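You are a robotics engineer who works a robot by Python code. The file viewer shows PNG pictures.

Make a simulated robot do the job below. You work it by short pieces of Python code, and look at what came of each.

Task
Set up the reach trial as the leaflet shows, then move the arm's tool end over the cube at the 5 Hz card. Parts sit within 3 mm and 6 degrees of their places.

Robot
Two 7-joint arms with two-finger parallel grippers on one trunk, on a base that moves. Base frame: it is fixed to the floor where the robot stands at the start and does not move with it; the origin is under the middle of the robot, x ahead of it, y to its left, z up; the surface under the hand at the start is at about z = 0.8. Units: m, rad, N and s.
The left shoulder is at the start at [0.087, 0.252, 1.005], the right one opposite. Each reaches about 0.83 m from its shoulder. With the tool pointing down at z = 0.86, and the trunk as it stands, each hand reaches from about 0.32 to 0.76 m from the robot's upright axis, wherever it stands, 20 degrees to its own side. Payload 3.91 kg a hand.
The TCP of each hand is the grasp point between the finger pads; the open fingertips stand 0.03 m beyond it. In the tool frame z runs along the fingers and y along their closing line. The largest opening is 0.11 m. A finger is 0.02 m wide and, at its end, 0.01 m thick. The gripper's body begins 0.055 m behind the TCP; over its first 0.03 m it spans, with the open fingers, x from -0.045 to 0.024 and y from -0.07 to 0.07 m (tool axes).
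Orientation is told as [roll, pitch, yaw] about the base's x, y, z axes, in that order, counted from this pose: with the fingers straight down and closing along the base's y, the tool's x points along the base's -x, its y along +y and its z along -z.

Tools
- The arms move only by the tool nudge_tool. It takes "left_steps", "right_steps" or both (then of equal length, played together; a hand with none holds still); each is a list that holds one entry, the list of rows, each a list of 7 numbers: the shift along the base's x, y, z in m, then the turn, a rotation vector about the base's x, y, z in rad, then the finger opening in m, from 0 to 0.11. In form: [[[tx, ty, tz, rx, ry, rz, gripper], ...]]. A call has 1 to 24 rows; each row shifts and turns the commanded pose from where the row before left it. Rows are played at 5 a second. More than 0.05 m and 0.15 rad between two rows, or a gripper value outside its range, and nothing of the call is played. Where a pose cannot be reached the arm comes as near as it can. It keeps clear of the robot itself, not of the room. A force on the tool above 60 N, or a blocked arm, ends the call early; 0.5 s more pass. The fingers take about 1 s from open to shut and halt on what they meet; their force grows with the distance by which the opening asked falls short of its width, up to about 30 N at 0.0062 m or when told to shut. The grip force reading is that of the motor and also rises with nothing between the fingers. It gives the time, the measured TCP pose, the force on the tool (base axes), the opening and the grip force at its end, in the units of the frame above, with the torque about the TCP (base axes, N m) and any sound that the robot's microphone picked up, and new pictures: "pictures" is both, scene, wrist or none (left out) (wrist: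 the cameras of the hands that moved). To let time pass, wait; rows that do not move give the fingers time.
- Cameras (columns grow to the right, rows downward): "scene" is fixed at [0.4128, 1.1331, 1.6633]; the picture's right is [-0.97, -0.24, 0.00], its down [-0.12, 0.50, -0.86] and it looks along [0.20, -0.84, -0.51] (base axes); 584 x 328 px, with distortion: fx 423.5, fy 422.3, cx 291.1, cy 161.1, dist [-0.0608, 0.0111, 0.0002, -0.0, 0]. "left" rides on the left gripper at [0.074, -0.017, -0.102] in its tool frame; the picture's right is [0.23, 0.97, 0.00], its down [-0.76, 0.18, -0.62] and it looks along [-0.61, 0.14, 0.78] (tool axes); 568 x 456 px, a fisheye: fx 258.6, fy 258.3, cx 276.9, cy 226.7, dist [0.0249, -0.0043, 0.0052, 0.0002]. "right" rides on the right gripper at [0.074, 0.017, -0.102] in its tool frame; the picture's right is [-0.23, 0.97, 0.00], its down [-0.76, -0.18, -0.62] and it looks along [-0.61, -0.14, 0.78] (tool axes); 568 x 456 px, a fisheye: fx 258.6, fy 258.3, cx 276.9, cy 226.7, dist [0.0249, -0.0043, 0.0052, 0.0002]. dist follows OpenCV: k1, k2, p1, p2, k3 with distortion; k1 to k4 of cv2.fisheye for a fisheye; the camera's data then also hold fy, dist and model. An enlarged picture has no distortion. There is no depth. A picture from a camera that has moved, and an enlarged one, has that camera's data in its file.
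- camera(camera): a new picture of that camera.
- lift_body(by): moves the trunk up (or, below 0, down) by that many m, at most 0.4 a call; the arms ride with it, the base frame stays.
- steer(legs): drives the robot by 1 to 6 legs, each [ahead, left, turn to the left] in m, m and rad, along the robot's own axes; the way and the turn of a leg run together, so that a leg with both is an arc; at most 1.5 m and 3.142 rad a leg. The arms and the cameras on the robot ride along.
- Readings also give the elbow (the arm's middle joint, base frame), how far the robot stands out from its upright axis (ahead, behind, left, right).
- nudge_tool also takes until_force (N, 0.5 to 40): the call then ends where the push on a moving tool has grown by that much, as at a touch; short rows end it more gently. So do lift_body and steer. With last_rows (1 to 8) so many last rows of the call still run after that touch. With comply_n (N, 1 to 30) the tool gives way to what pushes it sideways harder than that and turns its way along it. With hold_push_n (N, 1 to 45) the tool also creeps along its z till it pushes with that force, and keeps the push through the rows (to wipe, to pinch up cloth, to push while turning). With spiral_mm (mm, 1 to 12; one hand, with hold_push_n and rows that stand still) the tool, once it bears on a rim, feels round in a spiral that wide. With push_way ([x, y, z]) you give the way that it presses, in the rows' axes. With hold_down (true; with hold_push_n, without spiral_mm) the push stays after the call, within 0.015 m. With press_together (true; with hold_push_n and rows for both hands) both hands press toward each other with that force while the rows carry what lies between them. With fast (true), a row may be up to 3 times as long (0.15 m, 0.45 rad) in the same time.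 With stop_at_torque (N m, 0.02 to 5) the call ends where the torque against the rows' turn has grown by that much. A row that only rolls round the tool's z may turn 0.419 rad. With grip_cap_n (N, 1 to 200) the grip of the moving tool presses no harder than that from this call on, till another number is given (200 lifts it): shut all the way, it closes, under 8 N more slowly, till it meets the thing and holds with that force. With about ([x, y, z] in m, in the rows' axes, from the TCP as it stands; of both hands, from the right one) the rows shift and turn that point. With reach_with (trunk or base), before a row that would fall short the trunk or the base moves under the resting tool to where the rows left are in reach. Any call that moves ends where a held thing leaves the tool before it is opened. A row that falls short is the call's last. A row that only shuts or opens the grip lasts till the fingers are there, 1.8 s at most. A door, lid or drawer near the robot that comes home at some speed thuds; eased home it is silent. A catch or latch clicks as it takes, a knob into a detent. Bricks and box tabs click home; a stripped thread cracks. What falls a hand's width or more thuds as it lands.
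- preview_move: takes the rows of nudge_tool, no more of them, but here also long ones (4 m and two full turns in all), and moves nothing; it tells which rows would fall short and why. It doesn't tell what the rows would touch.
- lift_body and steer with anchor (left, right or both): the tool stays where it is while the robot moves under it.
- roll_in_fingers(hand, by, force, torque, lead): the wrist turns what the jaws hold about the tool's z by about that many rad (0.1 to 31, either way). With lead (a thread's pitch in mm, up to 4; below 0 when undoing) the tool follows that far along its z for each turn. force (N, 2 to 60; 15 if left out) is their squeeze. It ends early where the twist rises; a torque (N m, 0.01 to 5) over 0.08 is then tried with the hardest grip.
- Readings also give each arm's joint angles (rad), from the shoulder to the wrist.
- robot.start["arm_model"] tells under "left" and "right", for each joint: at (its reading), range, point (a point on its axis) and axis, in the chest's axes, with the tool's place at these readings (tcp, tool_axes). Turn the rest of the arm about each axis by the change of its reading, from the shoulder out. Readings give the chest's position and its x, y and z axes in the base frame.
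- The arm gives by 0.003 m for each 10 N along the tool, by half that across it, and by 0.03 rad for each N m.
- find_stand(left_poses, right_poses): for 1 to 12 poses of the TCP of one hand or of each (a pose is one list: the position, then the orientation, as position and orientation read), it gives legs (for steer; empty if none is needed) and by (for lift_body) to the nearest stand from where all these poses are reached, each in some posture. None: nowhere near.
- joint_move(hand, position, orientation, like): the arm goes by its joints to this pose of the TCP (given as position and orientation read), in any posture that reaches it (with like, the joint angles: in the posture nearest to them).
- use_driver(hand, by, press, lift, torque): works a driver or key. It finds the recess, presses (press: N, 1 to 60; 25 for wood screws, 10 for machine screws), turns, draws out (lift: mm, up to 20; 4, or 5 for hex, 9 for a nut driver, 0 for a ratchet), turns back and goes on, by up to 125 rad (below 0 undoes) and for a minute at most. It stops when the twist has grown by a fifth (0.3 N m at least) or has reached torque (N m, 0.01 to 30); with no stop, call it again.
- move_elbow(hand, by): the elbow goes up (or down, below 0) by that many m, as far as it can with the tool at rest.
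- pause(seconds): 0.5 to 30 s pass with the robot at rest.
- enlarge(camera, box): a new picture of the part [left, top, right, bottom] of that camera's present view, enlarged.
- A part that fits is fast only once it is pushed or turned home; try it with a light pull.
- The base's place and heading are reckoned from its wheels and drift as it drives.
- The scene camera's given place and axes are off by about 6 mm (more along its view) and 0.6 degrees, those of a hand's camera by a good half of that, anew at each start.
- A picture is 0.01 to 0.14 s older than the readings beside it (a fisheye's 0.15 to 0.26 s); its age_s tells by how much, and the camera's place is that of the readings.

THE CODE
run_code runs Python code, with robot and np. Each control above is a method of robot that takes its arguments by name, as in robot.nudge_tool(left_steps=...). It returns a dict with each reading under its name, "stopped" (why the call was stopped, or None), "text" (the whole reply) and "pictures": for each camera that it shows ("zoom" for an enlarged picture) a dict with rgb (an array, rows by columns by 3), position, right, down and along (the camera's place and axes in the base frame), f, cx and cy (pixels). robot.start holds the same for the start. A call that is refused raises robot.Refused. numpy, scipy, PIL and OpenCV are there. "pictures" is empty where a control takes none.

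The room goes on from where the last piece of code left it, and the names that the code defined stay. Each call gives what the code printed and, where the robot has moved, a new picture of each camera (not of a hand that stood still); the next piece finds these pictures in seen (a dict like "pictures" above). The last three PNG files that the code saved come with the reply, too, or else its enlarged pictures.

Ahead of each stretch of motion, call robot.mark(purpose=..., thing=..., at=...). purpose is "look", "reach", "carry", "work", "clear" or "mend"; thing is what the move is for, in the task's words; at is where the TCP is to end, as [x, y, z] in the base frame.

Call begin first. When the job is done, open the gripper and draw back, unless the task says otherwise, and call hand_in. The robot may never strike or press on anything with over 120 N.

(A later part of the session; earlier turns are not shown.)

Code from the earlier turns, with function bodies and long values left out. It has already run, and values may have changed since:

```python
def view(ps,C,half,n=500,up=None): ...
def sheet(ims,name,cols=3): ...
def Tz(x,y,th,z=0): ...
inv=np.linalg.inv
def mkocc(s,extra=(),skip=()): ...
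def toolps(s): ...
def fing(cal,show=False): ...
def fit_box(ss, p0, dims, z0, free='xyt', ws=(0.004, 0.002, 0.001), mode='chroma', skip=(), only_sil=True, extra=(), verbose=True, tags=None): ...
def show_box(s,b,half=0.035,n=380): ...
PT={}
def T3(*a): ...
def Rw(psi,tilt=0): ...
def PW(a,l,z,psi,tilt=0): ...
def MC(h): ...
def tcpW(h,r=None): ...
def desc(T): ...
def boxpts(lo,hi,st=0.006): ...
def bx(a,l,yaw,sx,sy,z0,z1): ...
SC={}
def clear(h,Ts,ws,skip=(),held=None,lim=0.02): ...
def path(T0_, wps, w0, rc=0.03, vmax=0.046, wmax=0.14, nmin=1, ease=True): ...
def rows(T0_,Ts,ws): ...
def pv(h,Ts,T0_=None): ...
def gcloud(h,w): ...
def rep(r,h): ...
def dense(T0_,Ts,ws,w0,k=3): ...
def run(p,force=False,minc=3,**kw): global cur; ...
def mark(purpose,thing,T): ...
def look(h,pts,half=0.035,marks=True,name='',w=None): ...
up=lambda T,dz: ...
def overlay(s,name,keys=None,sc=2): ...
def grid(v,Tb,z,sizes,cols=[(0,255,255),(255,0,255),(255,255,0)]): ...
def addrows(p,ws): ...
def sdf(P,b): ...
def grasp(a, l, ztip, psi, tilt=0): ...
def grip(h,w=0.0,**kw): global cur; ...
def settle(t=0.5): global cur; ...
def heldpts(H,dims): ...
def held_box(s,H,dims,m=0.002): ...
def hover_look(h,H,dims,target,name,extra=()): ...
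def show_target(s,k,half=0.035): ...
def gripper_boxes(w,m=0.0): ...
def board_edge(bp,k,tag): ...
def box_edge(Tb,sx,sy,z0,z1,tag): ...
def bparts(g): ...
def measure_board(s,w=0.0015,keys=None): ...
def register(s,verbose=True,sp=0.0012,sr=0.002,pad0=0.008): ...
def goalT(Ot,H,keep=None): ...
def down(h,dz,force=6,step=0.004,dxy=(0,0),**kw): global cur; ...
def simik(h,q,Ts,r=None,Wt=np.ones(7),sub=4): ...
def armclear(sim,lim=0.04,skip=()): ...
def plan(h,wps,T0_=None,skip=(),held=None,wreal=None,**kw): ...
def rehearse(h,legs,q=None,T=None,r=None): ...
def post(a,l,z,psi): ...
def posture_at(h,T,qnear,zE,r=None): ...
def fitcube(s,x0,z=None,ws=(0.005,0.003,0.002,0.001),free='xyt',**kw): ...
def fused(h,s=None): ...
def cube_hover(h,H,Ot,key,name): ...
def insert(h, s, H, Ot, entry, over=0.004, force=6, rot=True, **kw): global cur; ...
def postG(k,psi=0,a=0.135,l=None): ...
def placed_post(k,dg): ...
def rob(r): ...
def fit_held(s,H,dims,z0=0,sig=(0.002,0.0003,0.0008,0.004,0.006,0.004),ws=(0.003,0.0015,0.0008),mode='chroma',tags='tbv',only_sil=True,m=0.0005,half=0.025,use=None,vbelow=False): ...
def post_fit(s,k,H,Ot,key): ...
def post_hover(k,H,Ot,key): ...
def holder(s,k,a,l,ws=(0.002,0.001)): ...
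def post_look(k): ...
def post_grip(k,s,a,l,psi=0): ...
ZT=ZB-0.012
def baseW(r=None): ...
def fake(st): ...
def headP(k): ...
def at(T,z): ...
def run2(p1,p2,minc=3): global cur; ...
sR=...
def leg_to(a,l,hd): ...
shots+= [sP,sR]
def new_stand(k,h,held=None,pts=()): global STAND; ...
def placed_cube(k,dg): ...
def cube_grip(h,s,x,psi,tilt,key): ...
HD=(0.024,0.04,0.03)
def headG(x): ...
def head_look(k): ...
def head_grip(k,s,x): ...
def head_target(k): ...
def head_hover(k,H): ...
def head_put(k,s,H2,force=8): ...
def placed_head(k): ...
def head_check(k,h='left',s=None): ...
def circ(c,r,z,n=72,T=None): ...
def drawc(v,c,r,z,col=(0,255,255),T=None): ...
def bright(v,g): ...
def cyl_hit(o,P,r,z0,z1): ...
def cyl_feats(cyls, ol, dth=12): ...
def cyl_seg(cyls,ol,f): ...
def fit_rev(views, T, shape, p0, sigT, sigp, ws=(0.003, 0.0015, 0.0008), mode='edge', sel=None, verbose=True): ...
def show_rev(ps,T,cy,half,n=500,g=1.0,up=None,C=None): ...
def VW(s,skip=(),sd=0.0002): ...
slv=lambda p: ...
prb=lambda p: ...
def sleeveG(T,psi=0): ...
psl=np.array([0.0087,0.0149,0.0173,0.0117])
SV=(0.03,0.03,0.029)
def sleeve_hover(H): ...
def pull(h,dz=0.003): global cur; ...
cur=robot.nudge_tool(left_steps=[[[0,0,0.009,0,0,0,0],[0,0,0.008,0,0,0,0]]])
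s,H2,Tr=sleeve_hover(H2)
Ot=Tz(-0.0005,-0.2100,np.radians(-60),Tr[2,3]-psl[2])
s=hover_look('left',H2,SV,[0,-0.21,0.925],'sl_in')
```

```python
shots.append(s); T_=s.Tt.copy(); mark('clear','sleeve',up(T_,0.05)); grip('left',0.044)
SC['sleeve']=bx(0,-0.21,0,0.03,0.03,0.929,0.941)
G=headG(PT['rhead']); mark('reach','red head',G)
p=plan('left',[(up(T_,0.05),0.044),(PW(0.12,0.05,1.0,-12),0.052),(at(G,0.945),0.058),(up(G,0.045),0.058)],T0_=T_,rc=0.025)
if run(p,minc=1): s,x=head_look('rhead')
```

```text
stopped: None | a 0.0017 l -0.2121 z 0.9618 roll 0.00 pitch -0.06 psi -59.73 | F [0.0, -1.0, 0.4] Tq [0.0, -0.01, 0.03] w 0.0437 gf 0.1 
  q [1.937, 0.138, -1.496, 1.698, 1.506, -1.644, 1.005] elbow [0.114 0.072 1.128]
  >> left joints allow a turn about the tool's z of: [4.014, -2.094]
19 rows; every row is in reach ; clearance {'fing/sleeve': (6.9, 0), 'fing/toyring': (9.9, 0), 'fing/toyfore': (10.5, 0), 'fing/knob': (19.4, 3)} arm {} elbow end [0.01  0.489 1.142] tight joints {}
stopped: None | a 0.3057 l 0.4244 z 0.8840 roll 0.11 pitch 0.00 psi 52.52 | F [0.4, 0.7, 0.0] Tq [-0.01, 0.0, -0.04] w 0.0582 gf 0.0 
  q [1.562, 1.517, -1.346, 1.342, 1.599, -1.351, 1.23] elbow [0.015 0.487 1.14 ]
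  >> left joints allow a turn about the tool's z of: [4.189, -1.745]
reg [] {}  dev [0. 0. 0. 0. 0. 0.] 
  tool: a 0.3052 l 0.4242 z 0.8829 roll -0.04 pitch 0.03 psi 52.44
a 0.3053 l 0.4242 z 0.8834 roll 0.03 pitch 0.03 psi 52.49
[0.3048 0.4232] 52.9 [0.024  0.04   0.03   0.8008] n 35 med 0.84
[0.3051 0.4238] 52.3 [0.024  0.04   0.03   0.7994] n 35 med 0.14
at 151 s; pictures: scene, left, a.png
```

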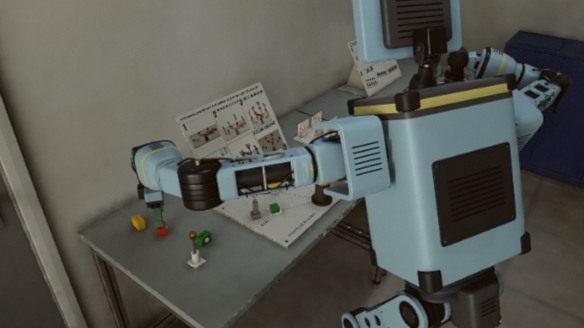

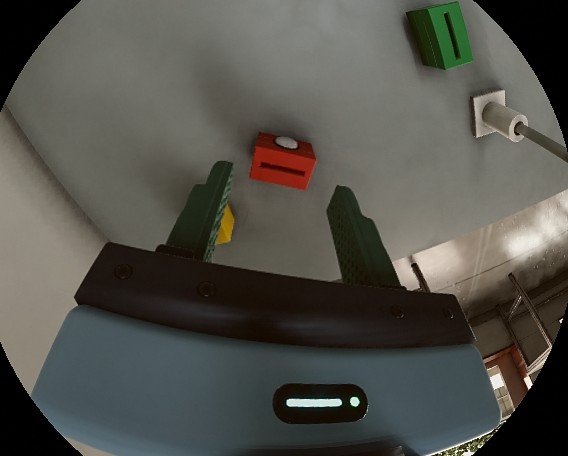

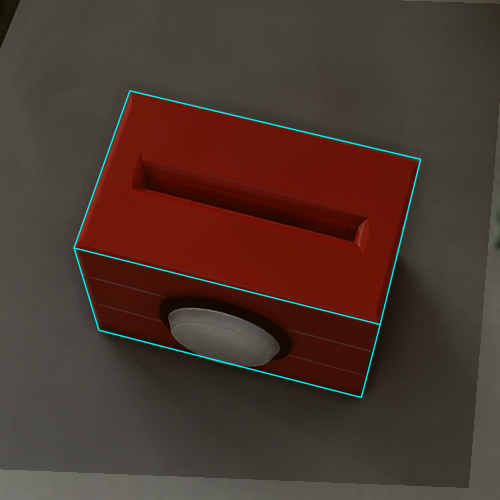

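```python
def head_refine(s,x):
    xz,b=fit_box([s],x[:3],HD,ZT,'xytz',ws=(0.0015,0.001)); s.Tt=up(s.Tt,ZT-xz[6]); s.T=s.Tt@MC('left'); return xz
x=head_refine(s,x)
G,H=head_grip('rhead',s,x)
Ot=head_target('rhead'); Gp=Ot@inv(H); mark('carry','red head',Gp)
p=plan('left',[(at(G,0.93),0),(PW(0.245,0.15,0.985,10),0),(up(Gp,0.04),0),(up(Gp,0.034),0)],T0_=G,held=heldpts(H,HD),wreal=0.04,rc=0.03,skip=['table'])
if run(p): s,H2=head_hover('rhead',H)
```

```text
[0.3051 0.4239] 52.2 [0.024  0.04   0.03   0.7993] n 36 med 0.10
3 rows; every row is in reach ; clearance {'fing/rhead': (6.8, 8), 'fing/table': (7.9, 8)} arm {} elbow end [0.019 0.482 1.129] tight joints {}
stopped: None | a 0.3069 l 0.4253 z 0.8380 roll 0.17 pitch 0.11 psi 51.94 | F [-0.1, 0.9, -0.1] Tq [0.0, 0.03, 0.01] w 0.0582 gf 0.0 
  q [1.48, 1.473, -1.381, 1.288, 1.62, -1.234, 1.204] elbow [0.019 0.483 1.128]
  >> left joints allow a turn about the tool's z of: [4.189, -1.745]
a 0.3056 l 0.4248 z 0.8380 roll 0.08 pitch 0.12 psi 51.99 | a 0.3051 l 0.4239 z 0.8388 roll 0.00 pitch 0.00 psi 52.21
[0.3045 0.4229] 52.2 [0.024  0.04   0.03   0.8008] n 34 med 0.27
in hand [ 0.0011 -0.0001  0.038 ]
stopped: None | a 0.3069 l 0.4256 z 0.8382 roll 0.17 pitch 0.06 psi 51.94 | F [-0.1, -1.1, -0.2] Tq [0.01, 0.0, 0.01] w 0.0393 gf 29.9 
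  q [1.48, 1.473, -1.381, 1.288, 1.62, -1.236, 1.204] elbow [0.019 0.483 1.128]
  >> left joints allow a turn about the tool's z of: [4.189, -1.745]
15 rows; every row is in reach ; clearance {} arm {} elbow end [0.146 0.213 1.118] tight joints {}
stopped: None | a 0.2236 l -0.0806 z 0.9835 roll -0.06 pitch -0.23 psi -20.25 | F [-0.1, 0.8, -0.6] Tq [0.01, 0.02, 0.05] w 0.0393 gf 30.1 
  q [1.848, 0.56, -1.281, 1.513, 1.422, -1.765, 1.063] elbow [0.146 0.215 1.12 ]
  >> left joints allow a turn about the tool's z of: [4.014, -1.92]
reg ['5', '6', '7', 'l5', 'l6'] {'F4': 1, 'S4': 8, 'F5': 3, 'S5': 12, 'F6': 20, 'S6': 13, 'F7': 5, 'S7': 12, 'B': 33, 'L5': 4, 'L6': 3} med 0.56 dev [-0.5  0.6 -1.2  0.7  3.5  0.7] 
  tool: a 0.2217 l -0.0793 z 0.9841 roll -0.08 pitch 0.01 psi -20.04
  read: a 0.2235 l -0.0802 z 0.9836 roll -0.17 pitch -0.11 psi -20.08
held [ 0.7  0.3 -1.3 -2.  -2.8  1.7] [(('t', 0), 5), (('b', 1), 9), (('v', 1), 7), (('b', 2), 5), (('t', 3), 9), (('v', 3), 7)] med 0.32
[ 0.2212 -0.0808] -20.0 [0.014  0.014  0.0815 0.8308] n 29 med 0.19
head: [ 0.2213 -0.0789  0.9448] target [ 0.2208 -0.0804  0.9128] post fit [ 0.2212 -0.0808]
at 158 s; pictures: scene, left, b.png, a.png
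```

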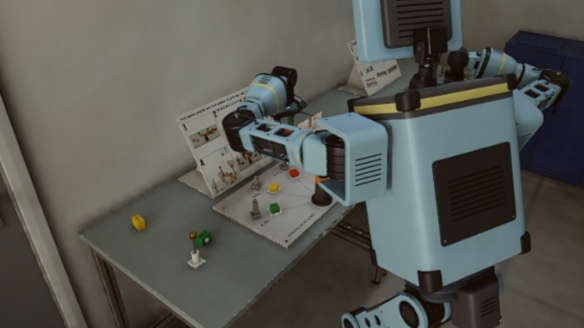

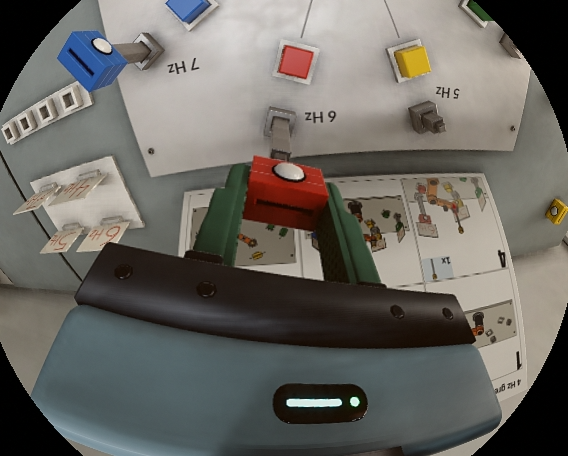

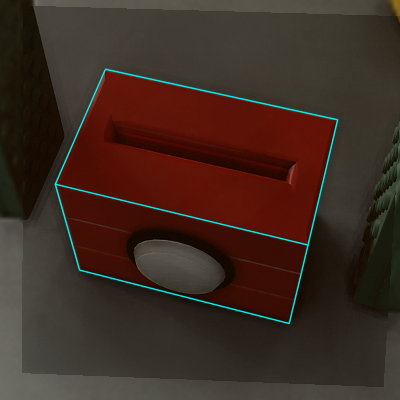

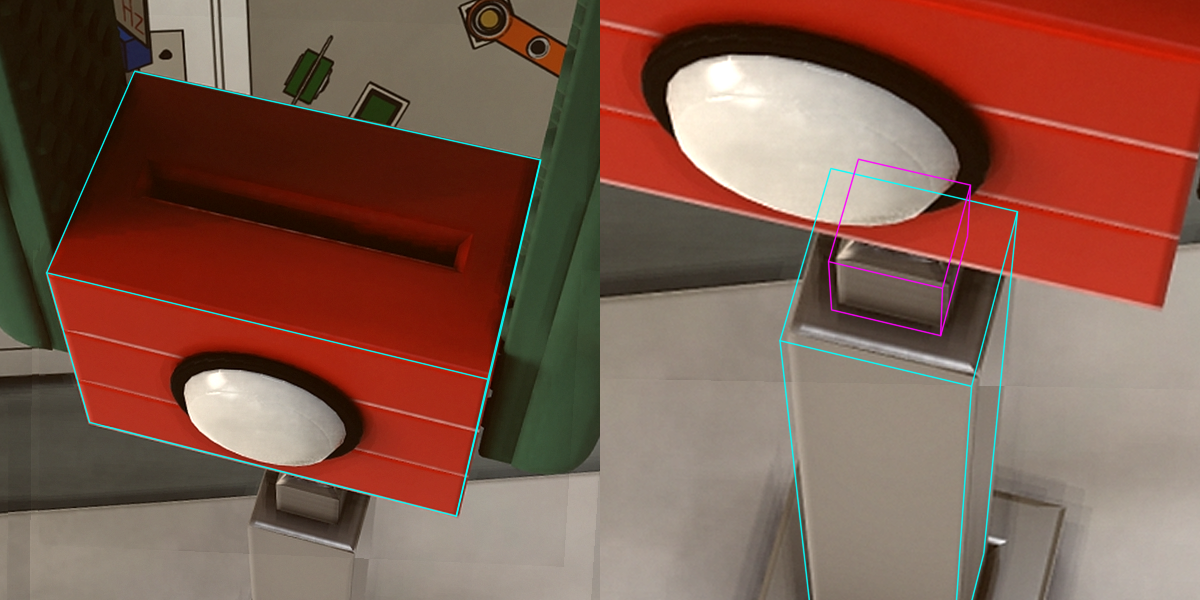

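```python
shots.append(s)
def head_put(k,s,H2,xy,force=12):
    Ot=head_target(k); Ot[:2,3]=xy; insert('left',s,H2,Ot,0.009,over=0.009,force=force,rot=False); snap='snap' in cur['text'] and 'pop' not in cur['text']
    s=hover_look('left',H2,HD,Ot[:3,3]-[0,0,0.02],k+'_in'); P=(s.Tt@H2)[:3,3]; print('head:',P,'target',Ot[:3,3],'snap',snap)
    if snap and abs(P[2]-Ot[2,3])<0.0015:
        mark('clear',NAME[k],up(s.Tt,0.05)); grip('left',0.058); placed_head(k); return s,True
    sheet([show_box(s,(Ot,0.024,0.04,0,0.03),0.035,500)],'a.png',1); return s,False
NAME={'rhead':'red head','yhead':'yellow head','ghead':'green head','bhead':'blue head'}
s,ok=head_put('rhead',s,H2,(0.2212,-0.0808))
if ok:
    s,x,b=head_check('rhead'); sheet([show_box(s,b,0.035,400)],'c.png',1); T_=fused('left'); T_[:3,3]=s.Tt[:3,3]
    G=headG(PT['yhead']); mark('reach','yellow head',G)
    p=plan('left',[(up(T_,0.05),0.058),(PW(0.25,0.17,0.995,25),0.058),(at(G,0.94),0.058),(up(G,0.045),0.058)],T0_=T_,rc=0.025)
    if run(p): s,x=head_look('yhead'); x=head_refine(s,x)
```

```text
stopped: stopped in row 9 (left hand): the force on the tool changed by as much as was asked; the commanded pose now lies on the row's line, as far along as the tool got | a 0.2226 l -0.0834 z 0.9499 roll -0.06 pitch -0.11 psi -20.08 | F [0.4, -0.4, 0.5] Tq [0.02, 0.03, 0.02] w 0.0393 gf 30.2 
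  q [1.813, 0.564, -1.318, 1.513, 1.395, -1.702, 1.061] elbow [0.147 0.217 1.105]
  >> left joints allow a turn about the tool's z of: [4.014, -1.92]
  >> heard: snap
  >> stopped in row 9 (left hand): the force on the tool changed by as much as was asked; the commanded pose now lies on the row's line, as far along as the tool got
  went down 0.0337 of expected 0.0320
reg ['5', '6', '7', 'l5', 'l6'] {'F5': 3, 'S5': 12, 'F6': 15, 'S6': 13, 'F7': 4, 'S7': 12, 'B': 31, 'L5': 4, 'L6': 2} med 0.46 dev [ 0.1 -0.1 -1.8  0.5  4.9  1. ] 
  tool: a 0.2217 l -0.0809 z 0.9511 roll -0.06 pitch -0.03 psi -20.01
  read: a 0.2226 l -0.0834 z 0.9499 roll -0.06 pitch -0.11 psi -20.08
head: [ 0.2213 -0.0805  0.9119] target [ 0.2212 -0.0808  0.9128] snap True
stopped: None | a 0.2226 l -0.0819 z 0.9488 roll -0.06 pitch -0.11 psi -20.08 | F [0.2, -0.5, -0.2] Tq [0.03, 0.01, -0.03] w 0.0582 gf 0.0 
  q [1.812, 0.564, -1.319, 1.515, 1.393, -1.7, 1.061] elbow [0.147 0.217 1.105]
  >> left joints allow a turn about the tool's z of: [4.014, -1.92]
reg ['5', '6', '7', 'l5', 'l6'] {'F5': 3, 'S5': 12, 'F6': 15, 'S6': 13, 'F7': 4, 'S7': 12, 'B': 30, 'L5': 4, 'L6': 2} med 0.45 dev [-0.2  0.3 -2.   0.5  3.5  0.4] 
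  tool: a 0.2214 l -0.0808 z 0.9499 roll -0.05 pitch -0.06 psi -20.01
[ 0.221  -0.0808] -20.0 [0.024  0.04   0.03   0.9128] n 35 med 0.25
  off [ 0.1 -0.5] mm -0.0 deg
16 rows; every row is in reach ; clearance {'fing/rhead': (8.7, 0)} arm {} elbow end [0.081 0.415 1.109] tight joints {}
stopped: None | a 0.3864 l 0.4506 z 0.8822 roll 0.34 pitch 0.23 psi 81.79 | F [-0.8, 1.0, 0.8] Tq [0.02, -0.02, 0.0] w 0.0582 gf 0.1 
  q [1.646, 1.19, -1.23, 0.688, 1.489, -1.473, 1.401] elbow [0.083 0.415 1.107]
  >> left joints allow a turn about the tool's z of: [4.363, -1.571]
reg [] {}  dev [0. 0. 0. 0. 0. 0.] 
  tool: a 0.3858 l 0.4504 z 0.8820 roll 0.25 pitch 0.11 psi 81.85
a 0.3861 l 0.4503 z 0.8824 roll 0.30 pitch 0.10 psi 81.79
[0.3874 0.4488] 80.6 [0.024  0.04   0.03   0.8008] n 35 med 0.72
[0.3874 0.4495] 80.0 [0.024  0.04   0.03   0.7991] n 36 med 0.13
[0.3874 0.4495] 80.0 [0.024  0.04   0.03   0.7991] n 36 med 0.15
at 165 s; pictures: scene, left, c.png, a.png
```

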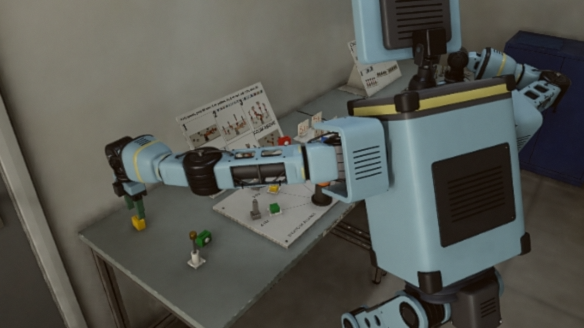

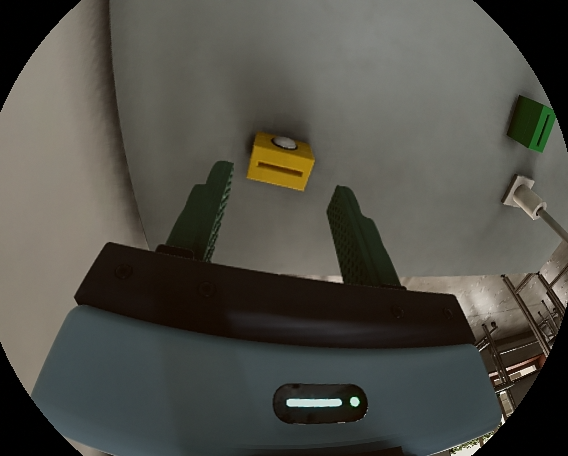

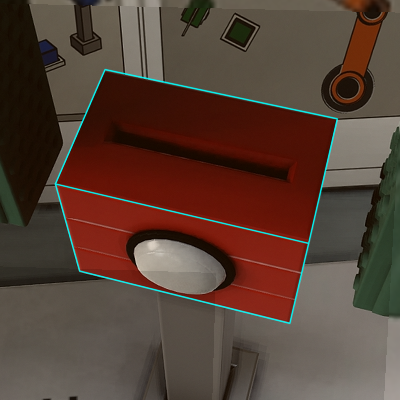

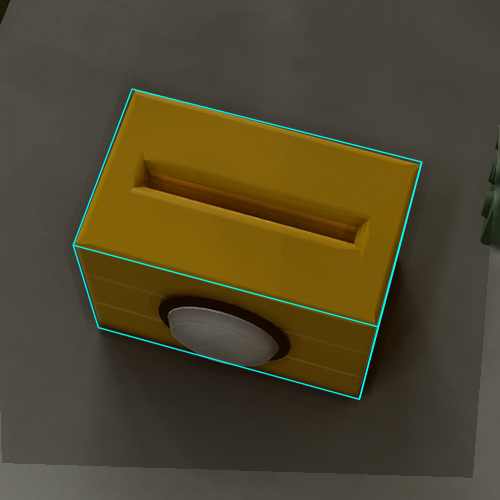

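```python
G,H=head_grip('yhead',s,x)
Ot=head_target('yhead'); Gp=Ot@inv(H); mark('carry','yellow head',Gp)
p=plan('left',[(at(G,0.91),0),(PW(0.255,0.26,0.94,45),0),(up(Gp,0.045),0),(up(Gp,0.034),0)],T0_=G,held=heldpts(H,HD),wreal=0.04,rc=0.03,skip=['table'])
if run(p): s,H2=head_hover('yhead',H)
```

```text
3 rows; every row is in reach ; clearance {'fing/yhead': (6.5, 8), 'fing/table': (7.9, 8)} arm {} elbow end [0.089 0.4   1.089] tight joints {}
stopped: None | a 0.3882 l 0.4498 z 0.8380 roll 0.11 pitch 0.23 psi 79.90 | F [0.4, 0.2, 1.0] Tq [0.01, -0.02, -0.04] w 0.0582 gf 0.0 
  q [1.56, 1.121, -1.213, 0.578, 1.513, -1.382, 1.318] elbow [0.09  0.397 1.087]
  >> left joints allow a turn about the tool's z of: [4.189, -1.571]
a 0.3880 l 0.4494 z 0.8373 roll 0.00 pitch 0.16 psi 79.98 | a 0.3874 l 0.4495 z 0.8388 roll 0.00 pitch 0.00 psi 79.98
[0.3866 0.4498] 80.0 [0.024  0.04   0.03   0.8008] n 34 med 0.35
in hand [-0.0001  0.0008  0.038 ]
stopped: None | a 0.3881 l 0.4498 z 0.8379 roll 0.11 pitch 0.23 psi 79.90 | F [-0.3, -1.0, 0.4] Tq [0.01, 0.06, -0.01] w 0.0394 gf 30.0 
  q [1.56, 1.122, -1.213, 0.579, 1.513, -1.382, 1.319] elbow [0.09  0.396 1.086]
  >> left joints allow a turn about the tool's z of: [4.189, -1.571]
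12 rows; every row is in reach ; clearance {} arm {} elbow end [0.109 0.367 1.095] tight joints {}
stopped: None | a 0.2228 l 0.0793 z 0.9249 roll -0.29 pitch 0.23 psi 20.26 | F [-0.4, 0.9, 0.5] Tq [0.02, 0.02, -0.05] w 0.0394 gf 29.5 
  q [1.672, 1.026, -1.255, 1.855, 1.414, -1.639, 1.644] elbow [0.11  0.366 1.098]
  >> left joints allow a turn about the tool's z of: [4.538, -1.396]
reg ['4', '5', '6', 'E', 'l4', 'l5'] {'F4': 3, 'S4': 12, 'F5': 15, 'S5': 10, 'F6': 2, 'S6': 12, 'B': 22, 'L4': 7, 'L5': 3} med 0.32 dev [ 0.6  1.  -1.5 -4.2  3.3 -0.2] 
  tool: a 0.2203 l 0.0813 z 0.9250 roll -0.04 pitch 0.15 psi 20.30
  read: a 0.2226 l 0.0797 z 0.9249 roll -0.23 pitch 0.17 psi 20.26
held [ 0.4  0.3 -0.3 -2.3 -2.8  2.7] [(('t', 0), 5), (('b', 1), 9), (('v', 1), 7), (('b', 2), 5), (('t', 3), 9), (('v', 3), 7)] med 0.40
[0.221  0.0801] 20.0 [0.014  0.014  0.0215 0.8308] n 6 med 0.03
head: [0.2205 0.0817 0.8866] target [0.2208 0.0804 0.8528] post fit [0.221  0.0801]
at 171 s; pictures: scene, left, b.png, a.png
```

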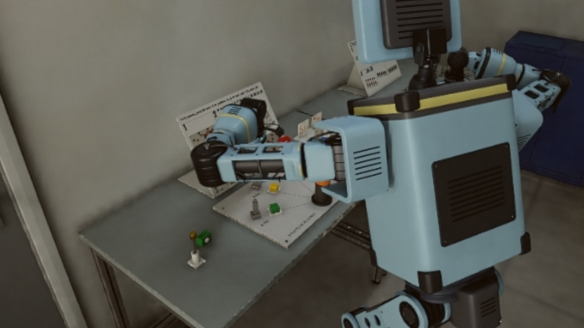

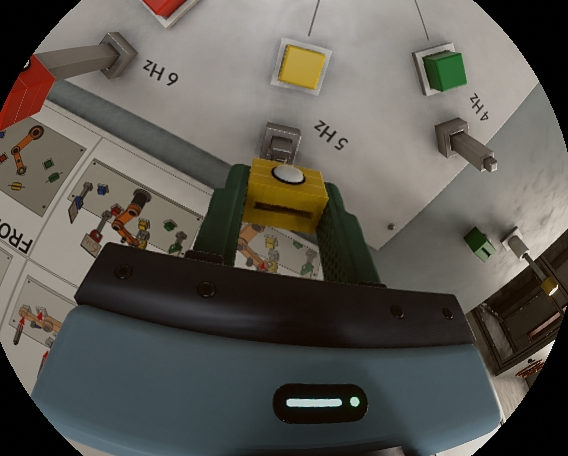

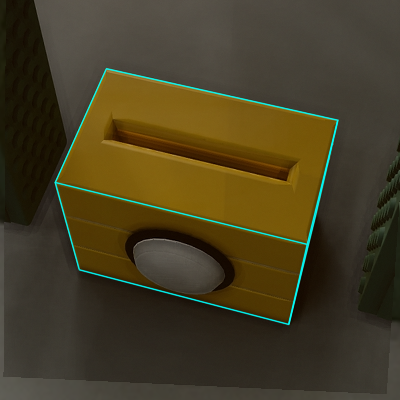

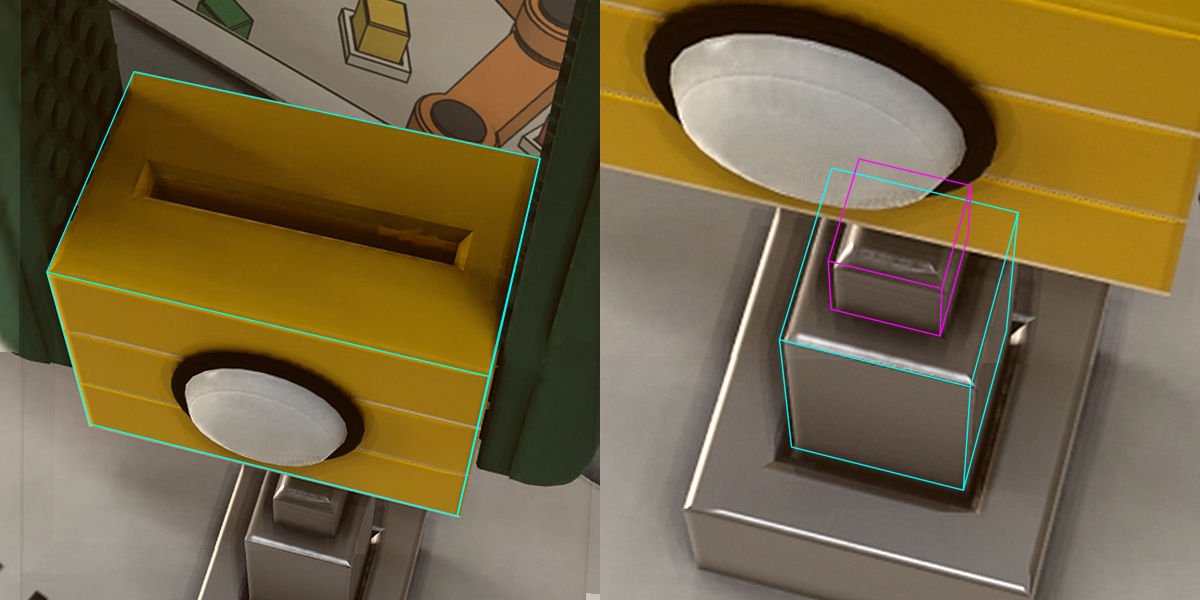

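```python
shots.append(s)
s,ok=head_put('yhead',s,H2,(0.221,0.0801))
if ok:
    s,x,b=head_check('yhead'); sheet([show_box(s,b,0.035,400)],'c.png',1); T_=s.Tt.copy()
    G=headG(PT['ghead']); mark('reach','green head',G); print(clear('left',[G,up(G,0.02)],0.058,skip=['table','ghead'],lim=0.03))
    p=plan('left',[(up(T_,0.055),0.058),(PW(0.2,0.25,0.945,10),0.058),(at(G,0.93),0.058),(up(G,0.045),0.058)],T0_=T_,rc=0.025)
    if run(p): s,x=head_look('ghead'); x=head_refine(s,x)
```

```text
stopped: stopped in row 9 (left hand): the force on the tool changed by as much as was asked; the commanded pose now lies on the row's line, as far along as the tool got | a 0.2230 l 0.0788 z 0.8894 roll -0.34 pitch -0.11 psi 20.37 | F [-0.4, -0.2, 0.4] Tq [-0.06, -0.03, 0.02] w 0.0394 gf 29.5 
  q [1.606, 1.016, -1.271, 1.836, 1.356, -1.574, 1.637] elbow [0.108 0.368 1.082]
  >> left joints allow a turn about the tool's z of: [4.538, -1.396]
  >> heard: snap
  >> stopped in row 9 (left hand): the force on the tool changed by as much as was asked; the commanded pose now lies on the row's line, as far along as the tool got
  went down 0.0355 of expected 0.0338
reg ['4', '5', '6', 'l4', 'l5'] {'F4': 3, 'S4': 12, 'F5': 15, 'S5': 8, 'F6': 2, 'S6': 12, 'B': 20, 'L4': 5, 'L5': 4} med 0.30 dev [ 0.3  1.  -1.5 -1.3  4.7  1.1] 
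  tool: a 0.2212 l 0.0803 z 0.8905 roll -0.15 pitch 0.01 psi 20.33
  read: a 0.2230 l 0.0788 z 0.8894 roll -0.34 pitch -0.11 psi 20.37
head: [0.2216 0.0807 0.8522] target [0.221  0.0801 0.8528] snap True
stopped: None | a 0.2212 l 0.0792 z 0.8904 roll -0.34 pitch -0.11 psi 20.37 | F [-0.1, -0.2, 0.0] Tq [0.01, 0.02, -0.01] w 0.0583 gf 0.0 
  q [1.604, 1.018, -1.271, 1.843, 1.354, -1.574, 1.641] elbow [0.106 0.365 1.084]
  >> left joints allow a turn about the tool's z of: [4.538, -1.396]
reg ['4', '5', '6', 'l4', 'l5'] {'F4': 2, 'S4': 12, 'F5': 15, 'S5': 7, 'F6': 2, 'S6': 12, 'B': 20, 'L4': 5, 'L5': 4} med 0.37 dev [ 0.3 -0.3 -1.  -1.6  4.6  2.1] 
  tool: a 0.2192 l 0.0805 z 0.8892 roll -0.18 pitch -0.06 psi 20.33
[0.2211 0.0802] 20.8 [0.024  0.04   0.03   0.8528] n 35 med 0.30
  off [ 0.3 -0.2] mm 0.8 deg
{'body/probe': (12.5, 0), 'fing/pstand': (14.2, 0), 'fing/probe': (29.6, 0)}
10 rows; every row is in reach ; clearance {'fing/yhead': (8.3, 0)} arm {} elbow end [-0.073  0.531  1.186] tight joints {}
stopped: None | a 0.1712 l 0.3766 z 0.8839 roll -0.06 pitch 0.06 psi 2.73 | F [-0.1, 0.7, 0.2] Tq [-0.01, -0.01, 0.01] w 0.0583 gf 0.0 
  q [1.473, 1.833, -1.4, 1.993, 1.552, -1.196, 0.719] elbow [-0.071  0.53   1.188]
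  >> left joints allow a turn about the tool's z of: [3.665, -2.269]
reg [] {'S4': 11, 'S5': 1, 'B': 8} med 0.48 dev [ 1.3  0.8 -0.8 -0.6  0.5 -0.5] 
  tool: a 0.1708 l 0.3784 z 0.8849 roll -0.07 pitch 0.03 psi 2.77
a 0.1716 l 0.3766 z 0.8834 roll -0.04 pitch -0.03 psi 2.77
[0.1706 0.3758] 2.4 [0.024  0.04   0.03   0.8008] n 35 med 0.59
[0.1711 0.376 ] 3.1 [0.024  0.04   0.03   0.7994] n 36 med 0.12
[0.1711 0.376 ] 3.1 [0.024  0.04   0.03   0.7994] n 36 med 0.10
at 177 s; pictures: scene, left, c.png, a.png
```

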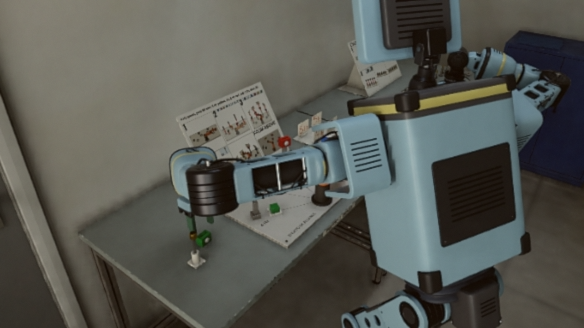

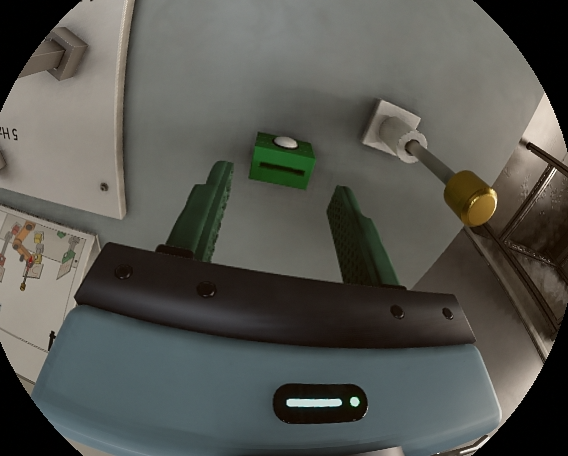

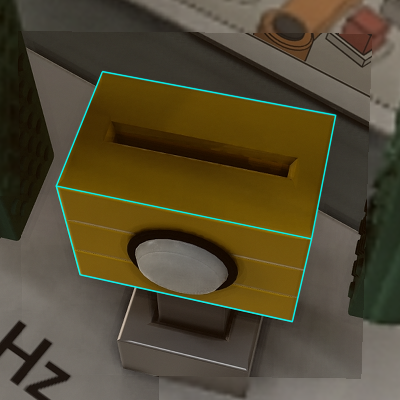

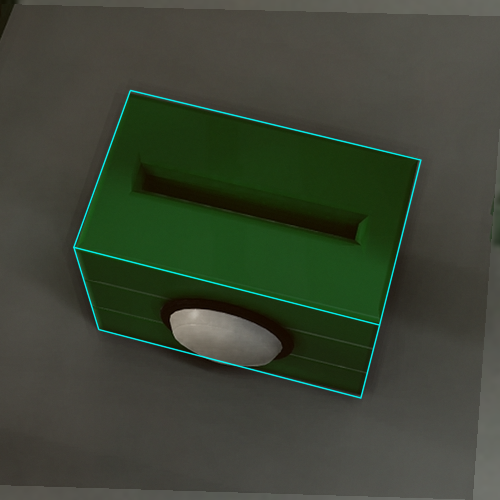

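```python
sP2=look('left',[[0.124,0.45,0.903,0.016],[0.124,0.45,0.83,0.028],[0.124,0.45,0.87,0.025]],marks=False); sP2.T=Tz(-0.001,0.0018,0)@s.T
G,H=head_grip('ghead',s,x)
Ot=head_target('ghead'); Gp=Ot@inv(H); mark('carry','green head',Gp)
p=plan('left',[(at(G,0.94),0),(up(Gp,0.044),0),(up(Gp,0.034),0)],T0_=G,held=heldpts(H,HD),wreal=0.04,rc=0.03,skip=['table'])
if run(p): s,H2=head_hover('ghead',H)
```

```text
3 rows; every row is in reach ; clearance {'fing/ghead': (7.1, 8), 'fing/table': (7.9, 8), 'body/probe': (14.6, 8), 'fing/pstand': (16.1, 8)} arm {} elbow end [-0.056  0.525  1.176] tight joints {}
stopped: None | a 0.1723 l 0.3744 z 0.8378 roll 0.00 pitch 0.00 psi 3.30 | F [1.1, 0.3, 0.8] Tq [-0.01, -0.01, 0.03] w 0.0583 gf 0.1 
  q [1.41, 1.772, -1.47, 1.948, 1.496, -1.073, 0.754] elbow [-0.053  0.527  1.178]
  >> left joints allow a turn about the tool's z of: [3.665, -2.269]
a 0.1720 l 0.3748 z 0.8371 roll -0.07 pitch 0.01 psi 3.24 | a 0.1711 l 0.3760 z 0.8388 roll 0.00 pitch 0.00 psi 3.14
[0.1707 0.3771] 3.1 [0.024  0.04   0.03   0.8008] n 34 med 0.32
in hand [0.0004 0.0011 0.038 ]
stopped: None | a 0.1722 l 0.3743 z 0.8374 roll 0.00 pitch 0.00 psi 3.30 | F [0.6, -0.4, -0.2] Tq [0.01, 0.0, 0.0] w 0.0394 gf 30.4 
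  q [1.41, 1.772, -1.47, 1.948, 1.494, -1.072, 0.754] elbow [-0.053  0.527  1.178]
  >> left joints allow a turn about the tool's z of: [3.665, -2.269]
11 rows; every row is in reach ; clearance {'body/probe': (14.6, 0)} arm {} elbow end [0.007 0.492 1.145] tight joints {}
stopped: None | a 0.1204 l 0.2024 z 0.9441 roll 0.11 pitch -0.11 psi 60.02 | F [0.2, 0.1, 0.2] Tq [0.01, 0.03, -0.02] w 0.0394 gf 30.5 
  q [1.506, 1.527, -1.129, 2.339, 1.515, -1.545, 2.347] elbow [0.007 0.49  1.143]
  >> left joints allow a turn about the tool's z of: [5.236, -0.524]
reg ['4', '5', 'E', 'D', 'l4'] {'F4': 15, 'S4': 13, 'F5': 4, 'S5': 11, 'B': 22, 'L4': 2} med 0.33 dev [ 1.   2.2  1.4 -0.9  1.1 -0.3] 
  tool: a 0.1175 l 0.2049 z 0.9447 roll 0.22 pitch -0.06 psi 59.98
  read: a 0.1200 l 0.2025 z 0.9439 roll 0.23 pitch -0.11 psi 59.91
held [ 0.7  0.3 -0.5 -2.3 -2.3  0.9] [(('t', 0), 5), (('b', 1), 9), (('v', 1), 7), (('b', 2), 5), (('t', 3), 9), (('v', 3), 7)] med 0.28
[0.1172 0.2034] 60.0 [0.014  0.014  0.0415 0.8308] n 15 med 0.14
head: [0.1173 0.2053 0.9062] target [0.1175 0.2035 0.8728] post fit [0.1172 0.2034]
at 182 s; pictures: scene, left, b.png, a.png
```

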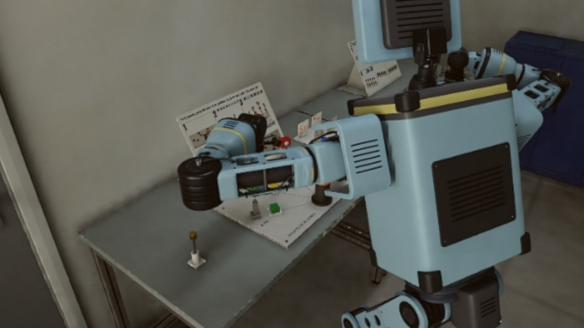

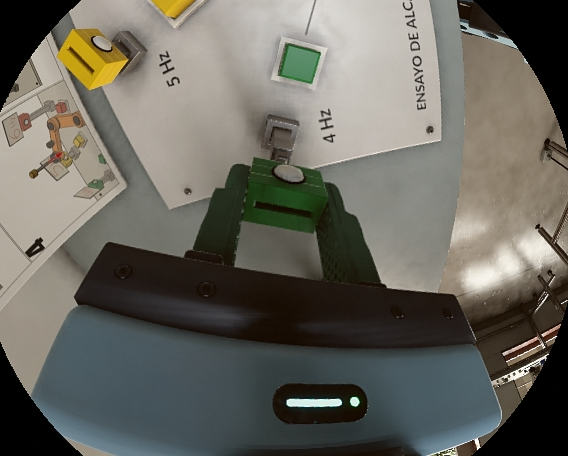

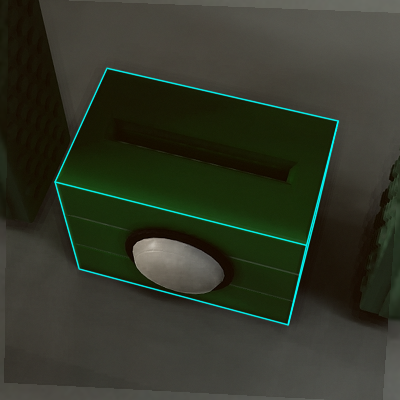

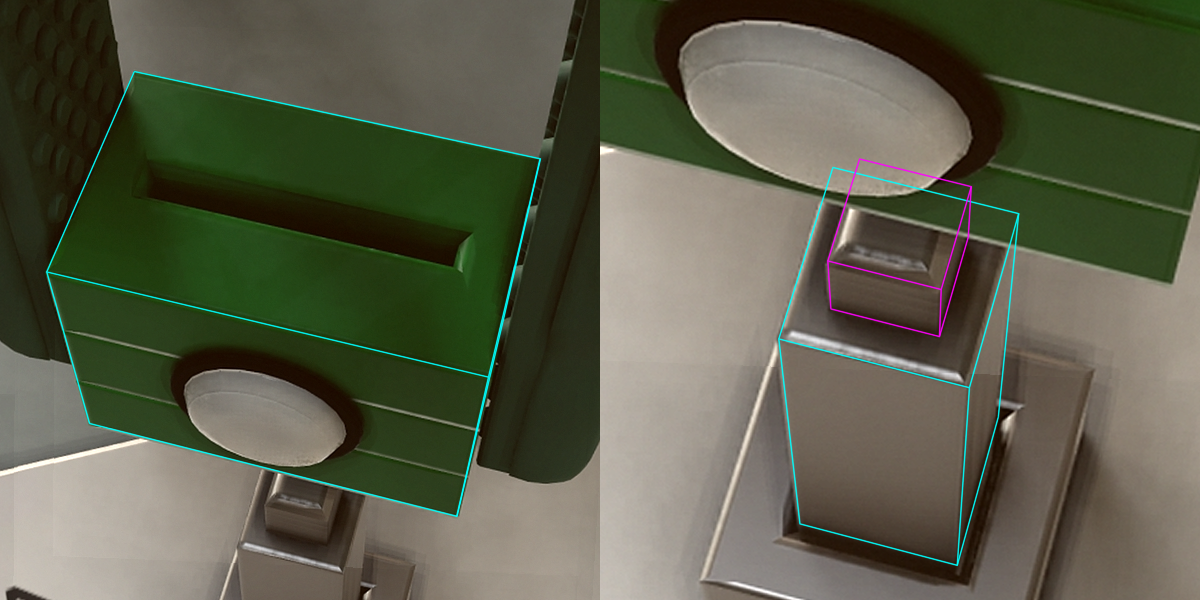

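```python
shots.append(s)
s,ok=head_put('ghead',s,H2,(0.1173,0.2034))
if ok:
    s,x,b=head_check('ghead'); sheet([show_box(s,b,0.035,400)],'c.png',1); T_=s.Tt.copy()
    mark('clear','green head',at(T_,1.03)); p=plan('left',[(at(T_,1.03),0.058)],T0_=T_); run(p)
CD={'c4':(0.245,-0.35),'c7':(0.245,-0.45),'c6':(0.325,-0.35),'c5':(0.325,-0.45)}
ims=[]
for k,(a,l) in CD.items():
    print(k,end=' '); PT[k],b=fit_box([sR,shots[0],shots[1],shots[2],shots[3]],(a,l,0),(0.002,0.076,0.054),0.818,'xytbhz',ws=(0.002,0.001),mode='edge')
    ims.append(show_box(sR,b,0.05,450))
sheet(ims,'a.png',2)
v=view(sR.ps(),[0.245,-0.35,0.818],0.025,700); v2=view(shots[3].ps(),[0.245,-0.35,0.835],0.05,700); sheet([v,v2],'b.png',2)
```

```text
stopped: stopped in row 9 (left hand): the force on the tool changed by as much as was asked; the commanded pose now lies on the row's line, as far along as the tool got | a 0.1200 l 0.2012 z 0.9094 roll 0.06 pitch -0.17 psi 59.91 | F [0.8, 0.4, 1.0] Tq [-0.03, -0.07, 0.02] w 0.0394 gf 30.2 
  q [1.431, 1.51, -1.173, 2.325, 1.421, -1.464, 2.356] elbow [0.012 0.489 1.137]
  >> left joints allow a turn about the tool's z of: [5.236, -0.524]
  >> heard: snap
  >> stopped in row 9 (left hand): the force on the tool changed by as much as was asked; the commanded pose now lies on the row's line, as far along as the tool got
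  went down 0.0345 of expected 0.0334
reg ['4', '5', 'E', 'D', 'l4'] {'F4': 15, 'S4': 10, 'F5': 2, 'S5': 11, 'B': 22, 'L4': 2} med 0.30 dev [0.2 1.6 0.2 0.5 3.9 1.3] 
  tool: a 0.1179 l 0.2032 z 0.9105 roll 0.12 pitch -0.09 psi 59.96
  read: a 0.1200 l 0.2012 z 0.9094 roll 0.06 pitch -0.17 psi 59.91
head: [0.1178 0.2036 0.872 ] target [0.1173 0.2034 0.8728] snap True
stopped: None | a 0.1199 l 0.2013 z 0.9093 roll 0.06 pitch -0.17 psi 59.91 | F [-1.0, -0.4, 0.3] Tq [-0.01, 0.01, 0.02] w 0.0584 gf 0.0 
  q [1.431, 1.511, -1.173, 2.327, 1.421, -1.464, 2.358] elbow [0.012 0.489 1.137]
  >> left joints allow a turn about the tool's z of: [5.236, -0.524]
reg ['4', '5', 'E', 'D', 'l4'] {'F4': 15, 'S4': 9, 'F5': 2, 'S5': 11, 'B': 22, 'L4': 2} med 0.27 dev [0.5 1.7 0.2 0.4 2.9 0.4] 
  tool: a 0.1178 l 0.2032 z 0.9105 roll 0.03 pitch -0.12 psi 59.96
[0.1176 0.2036] 60.2 [0.024  0.04   0.03   0.8728] n 35 med 0.24
  off [0.1 0. ] mm 0.2 deg
4 rows; every row is in reach ; clearance {'fing/ghead': (8.6, 0)} arm {} elbow end [0.015 0.486 1.153] tight joints {}
stopped: None | a 0.1198 l 0.2013 z 1.0287 roll 0.06 pitch -0.06 psi 59.91 | F [0.2, -0.6, 0.2] Tq [-0.03, 0.0, 0.0] w 0.0584 gf 0.1 
  q [1.627, 1.494, -0.934, 2.318, 1.723, -1.778, 2.368] elbow [0.015 0.486 1.154]
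  >> left joints allow a turn about the tool's z of: [5.236, -0.524]
c4 [ 0.2441 -0.35  ] 0.0 [0.002  0.0753 0.0557 0.8172] n 233 med 0.85
c7 [ 0.2438 -0.45  ] -0.0 [0.002  0.0747 0.0558 0.8172] n 209 med 0.90
c6 [ 0.3257 -0.3499] 0.1 [0.002  0.0758 0.0575 0.8159] n 258 med 0.53
c5 [ 0.3237 -0.4493] -0.3 [0.002  0.075  0.0561 0.8169] n 226 med 0.90
at 186 s; pictures: scene, left, c.png, a.png, b.png
```

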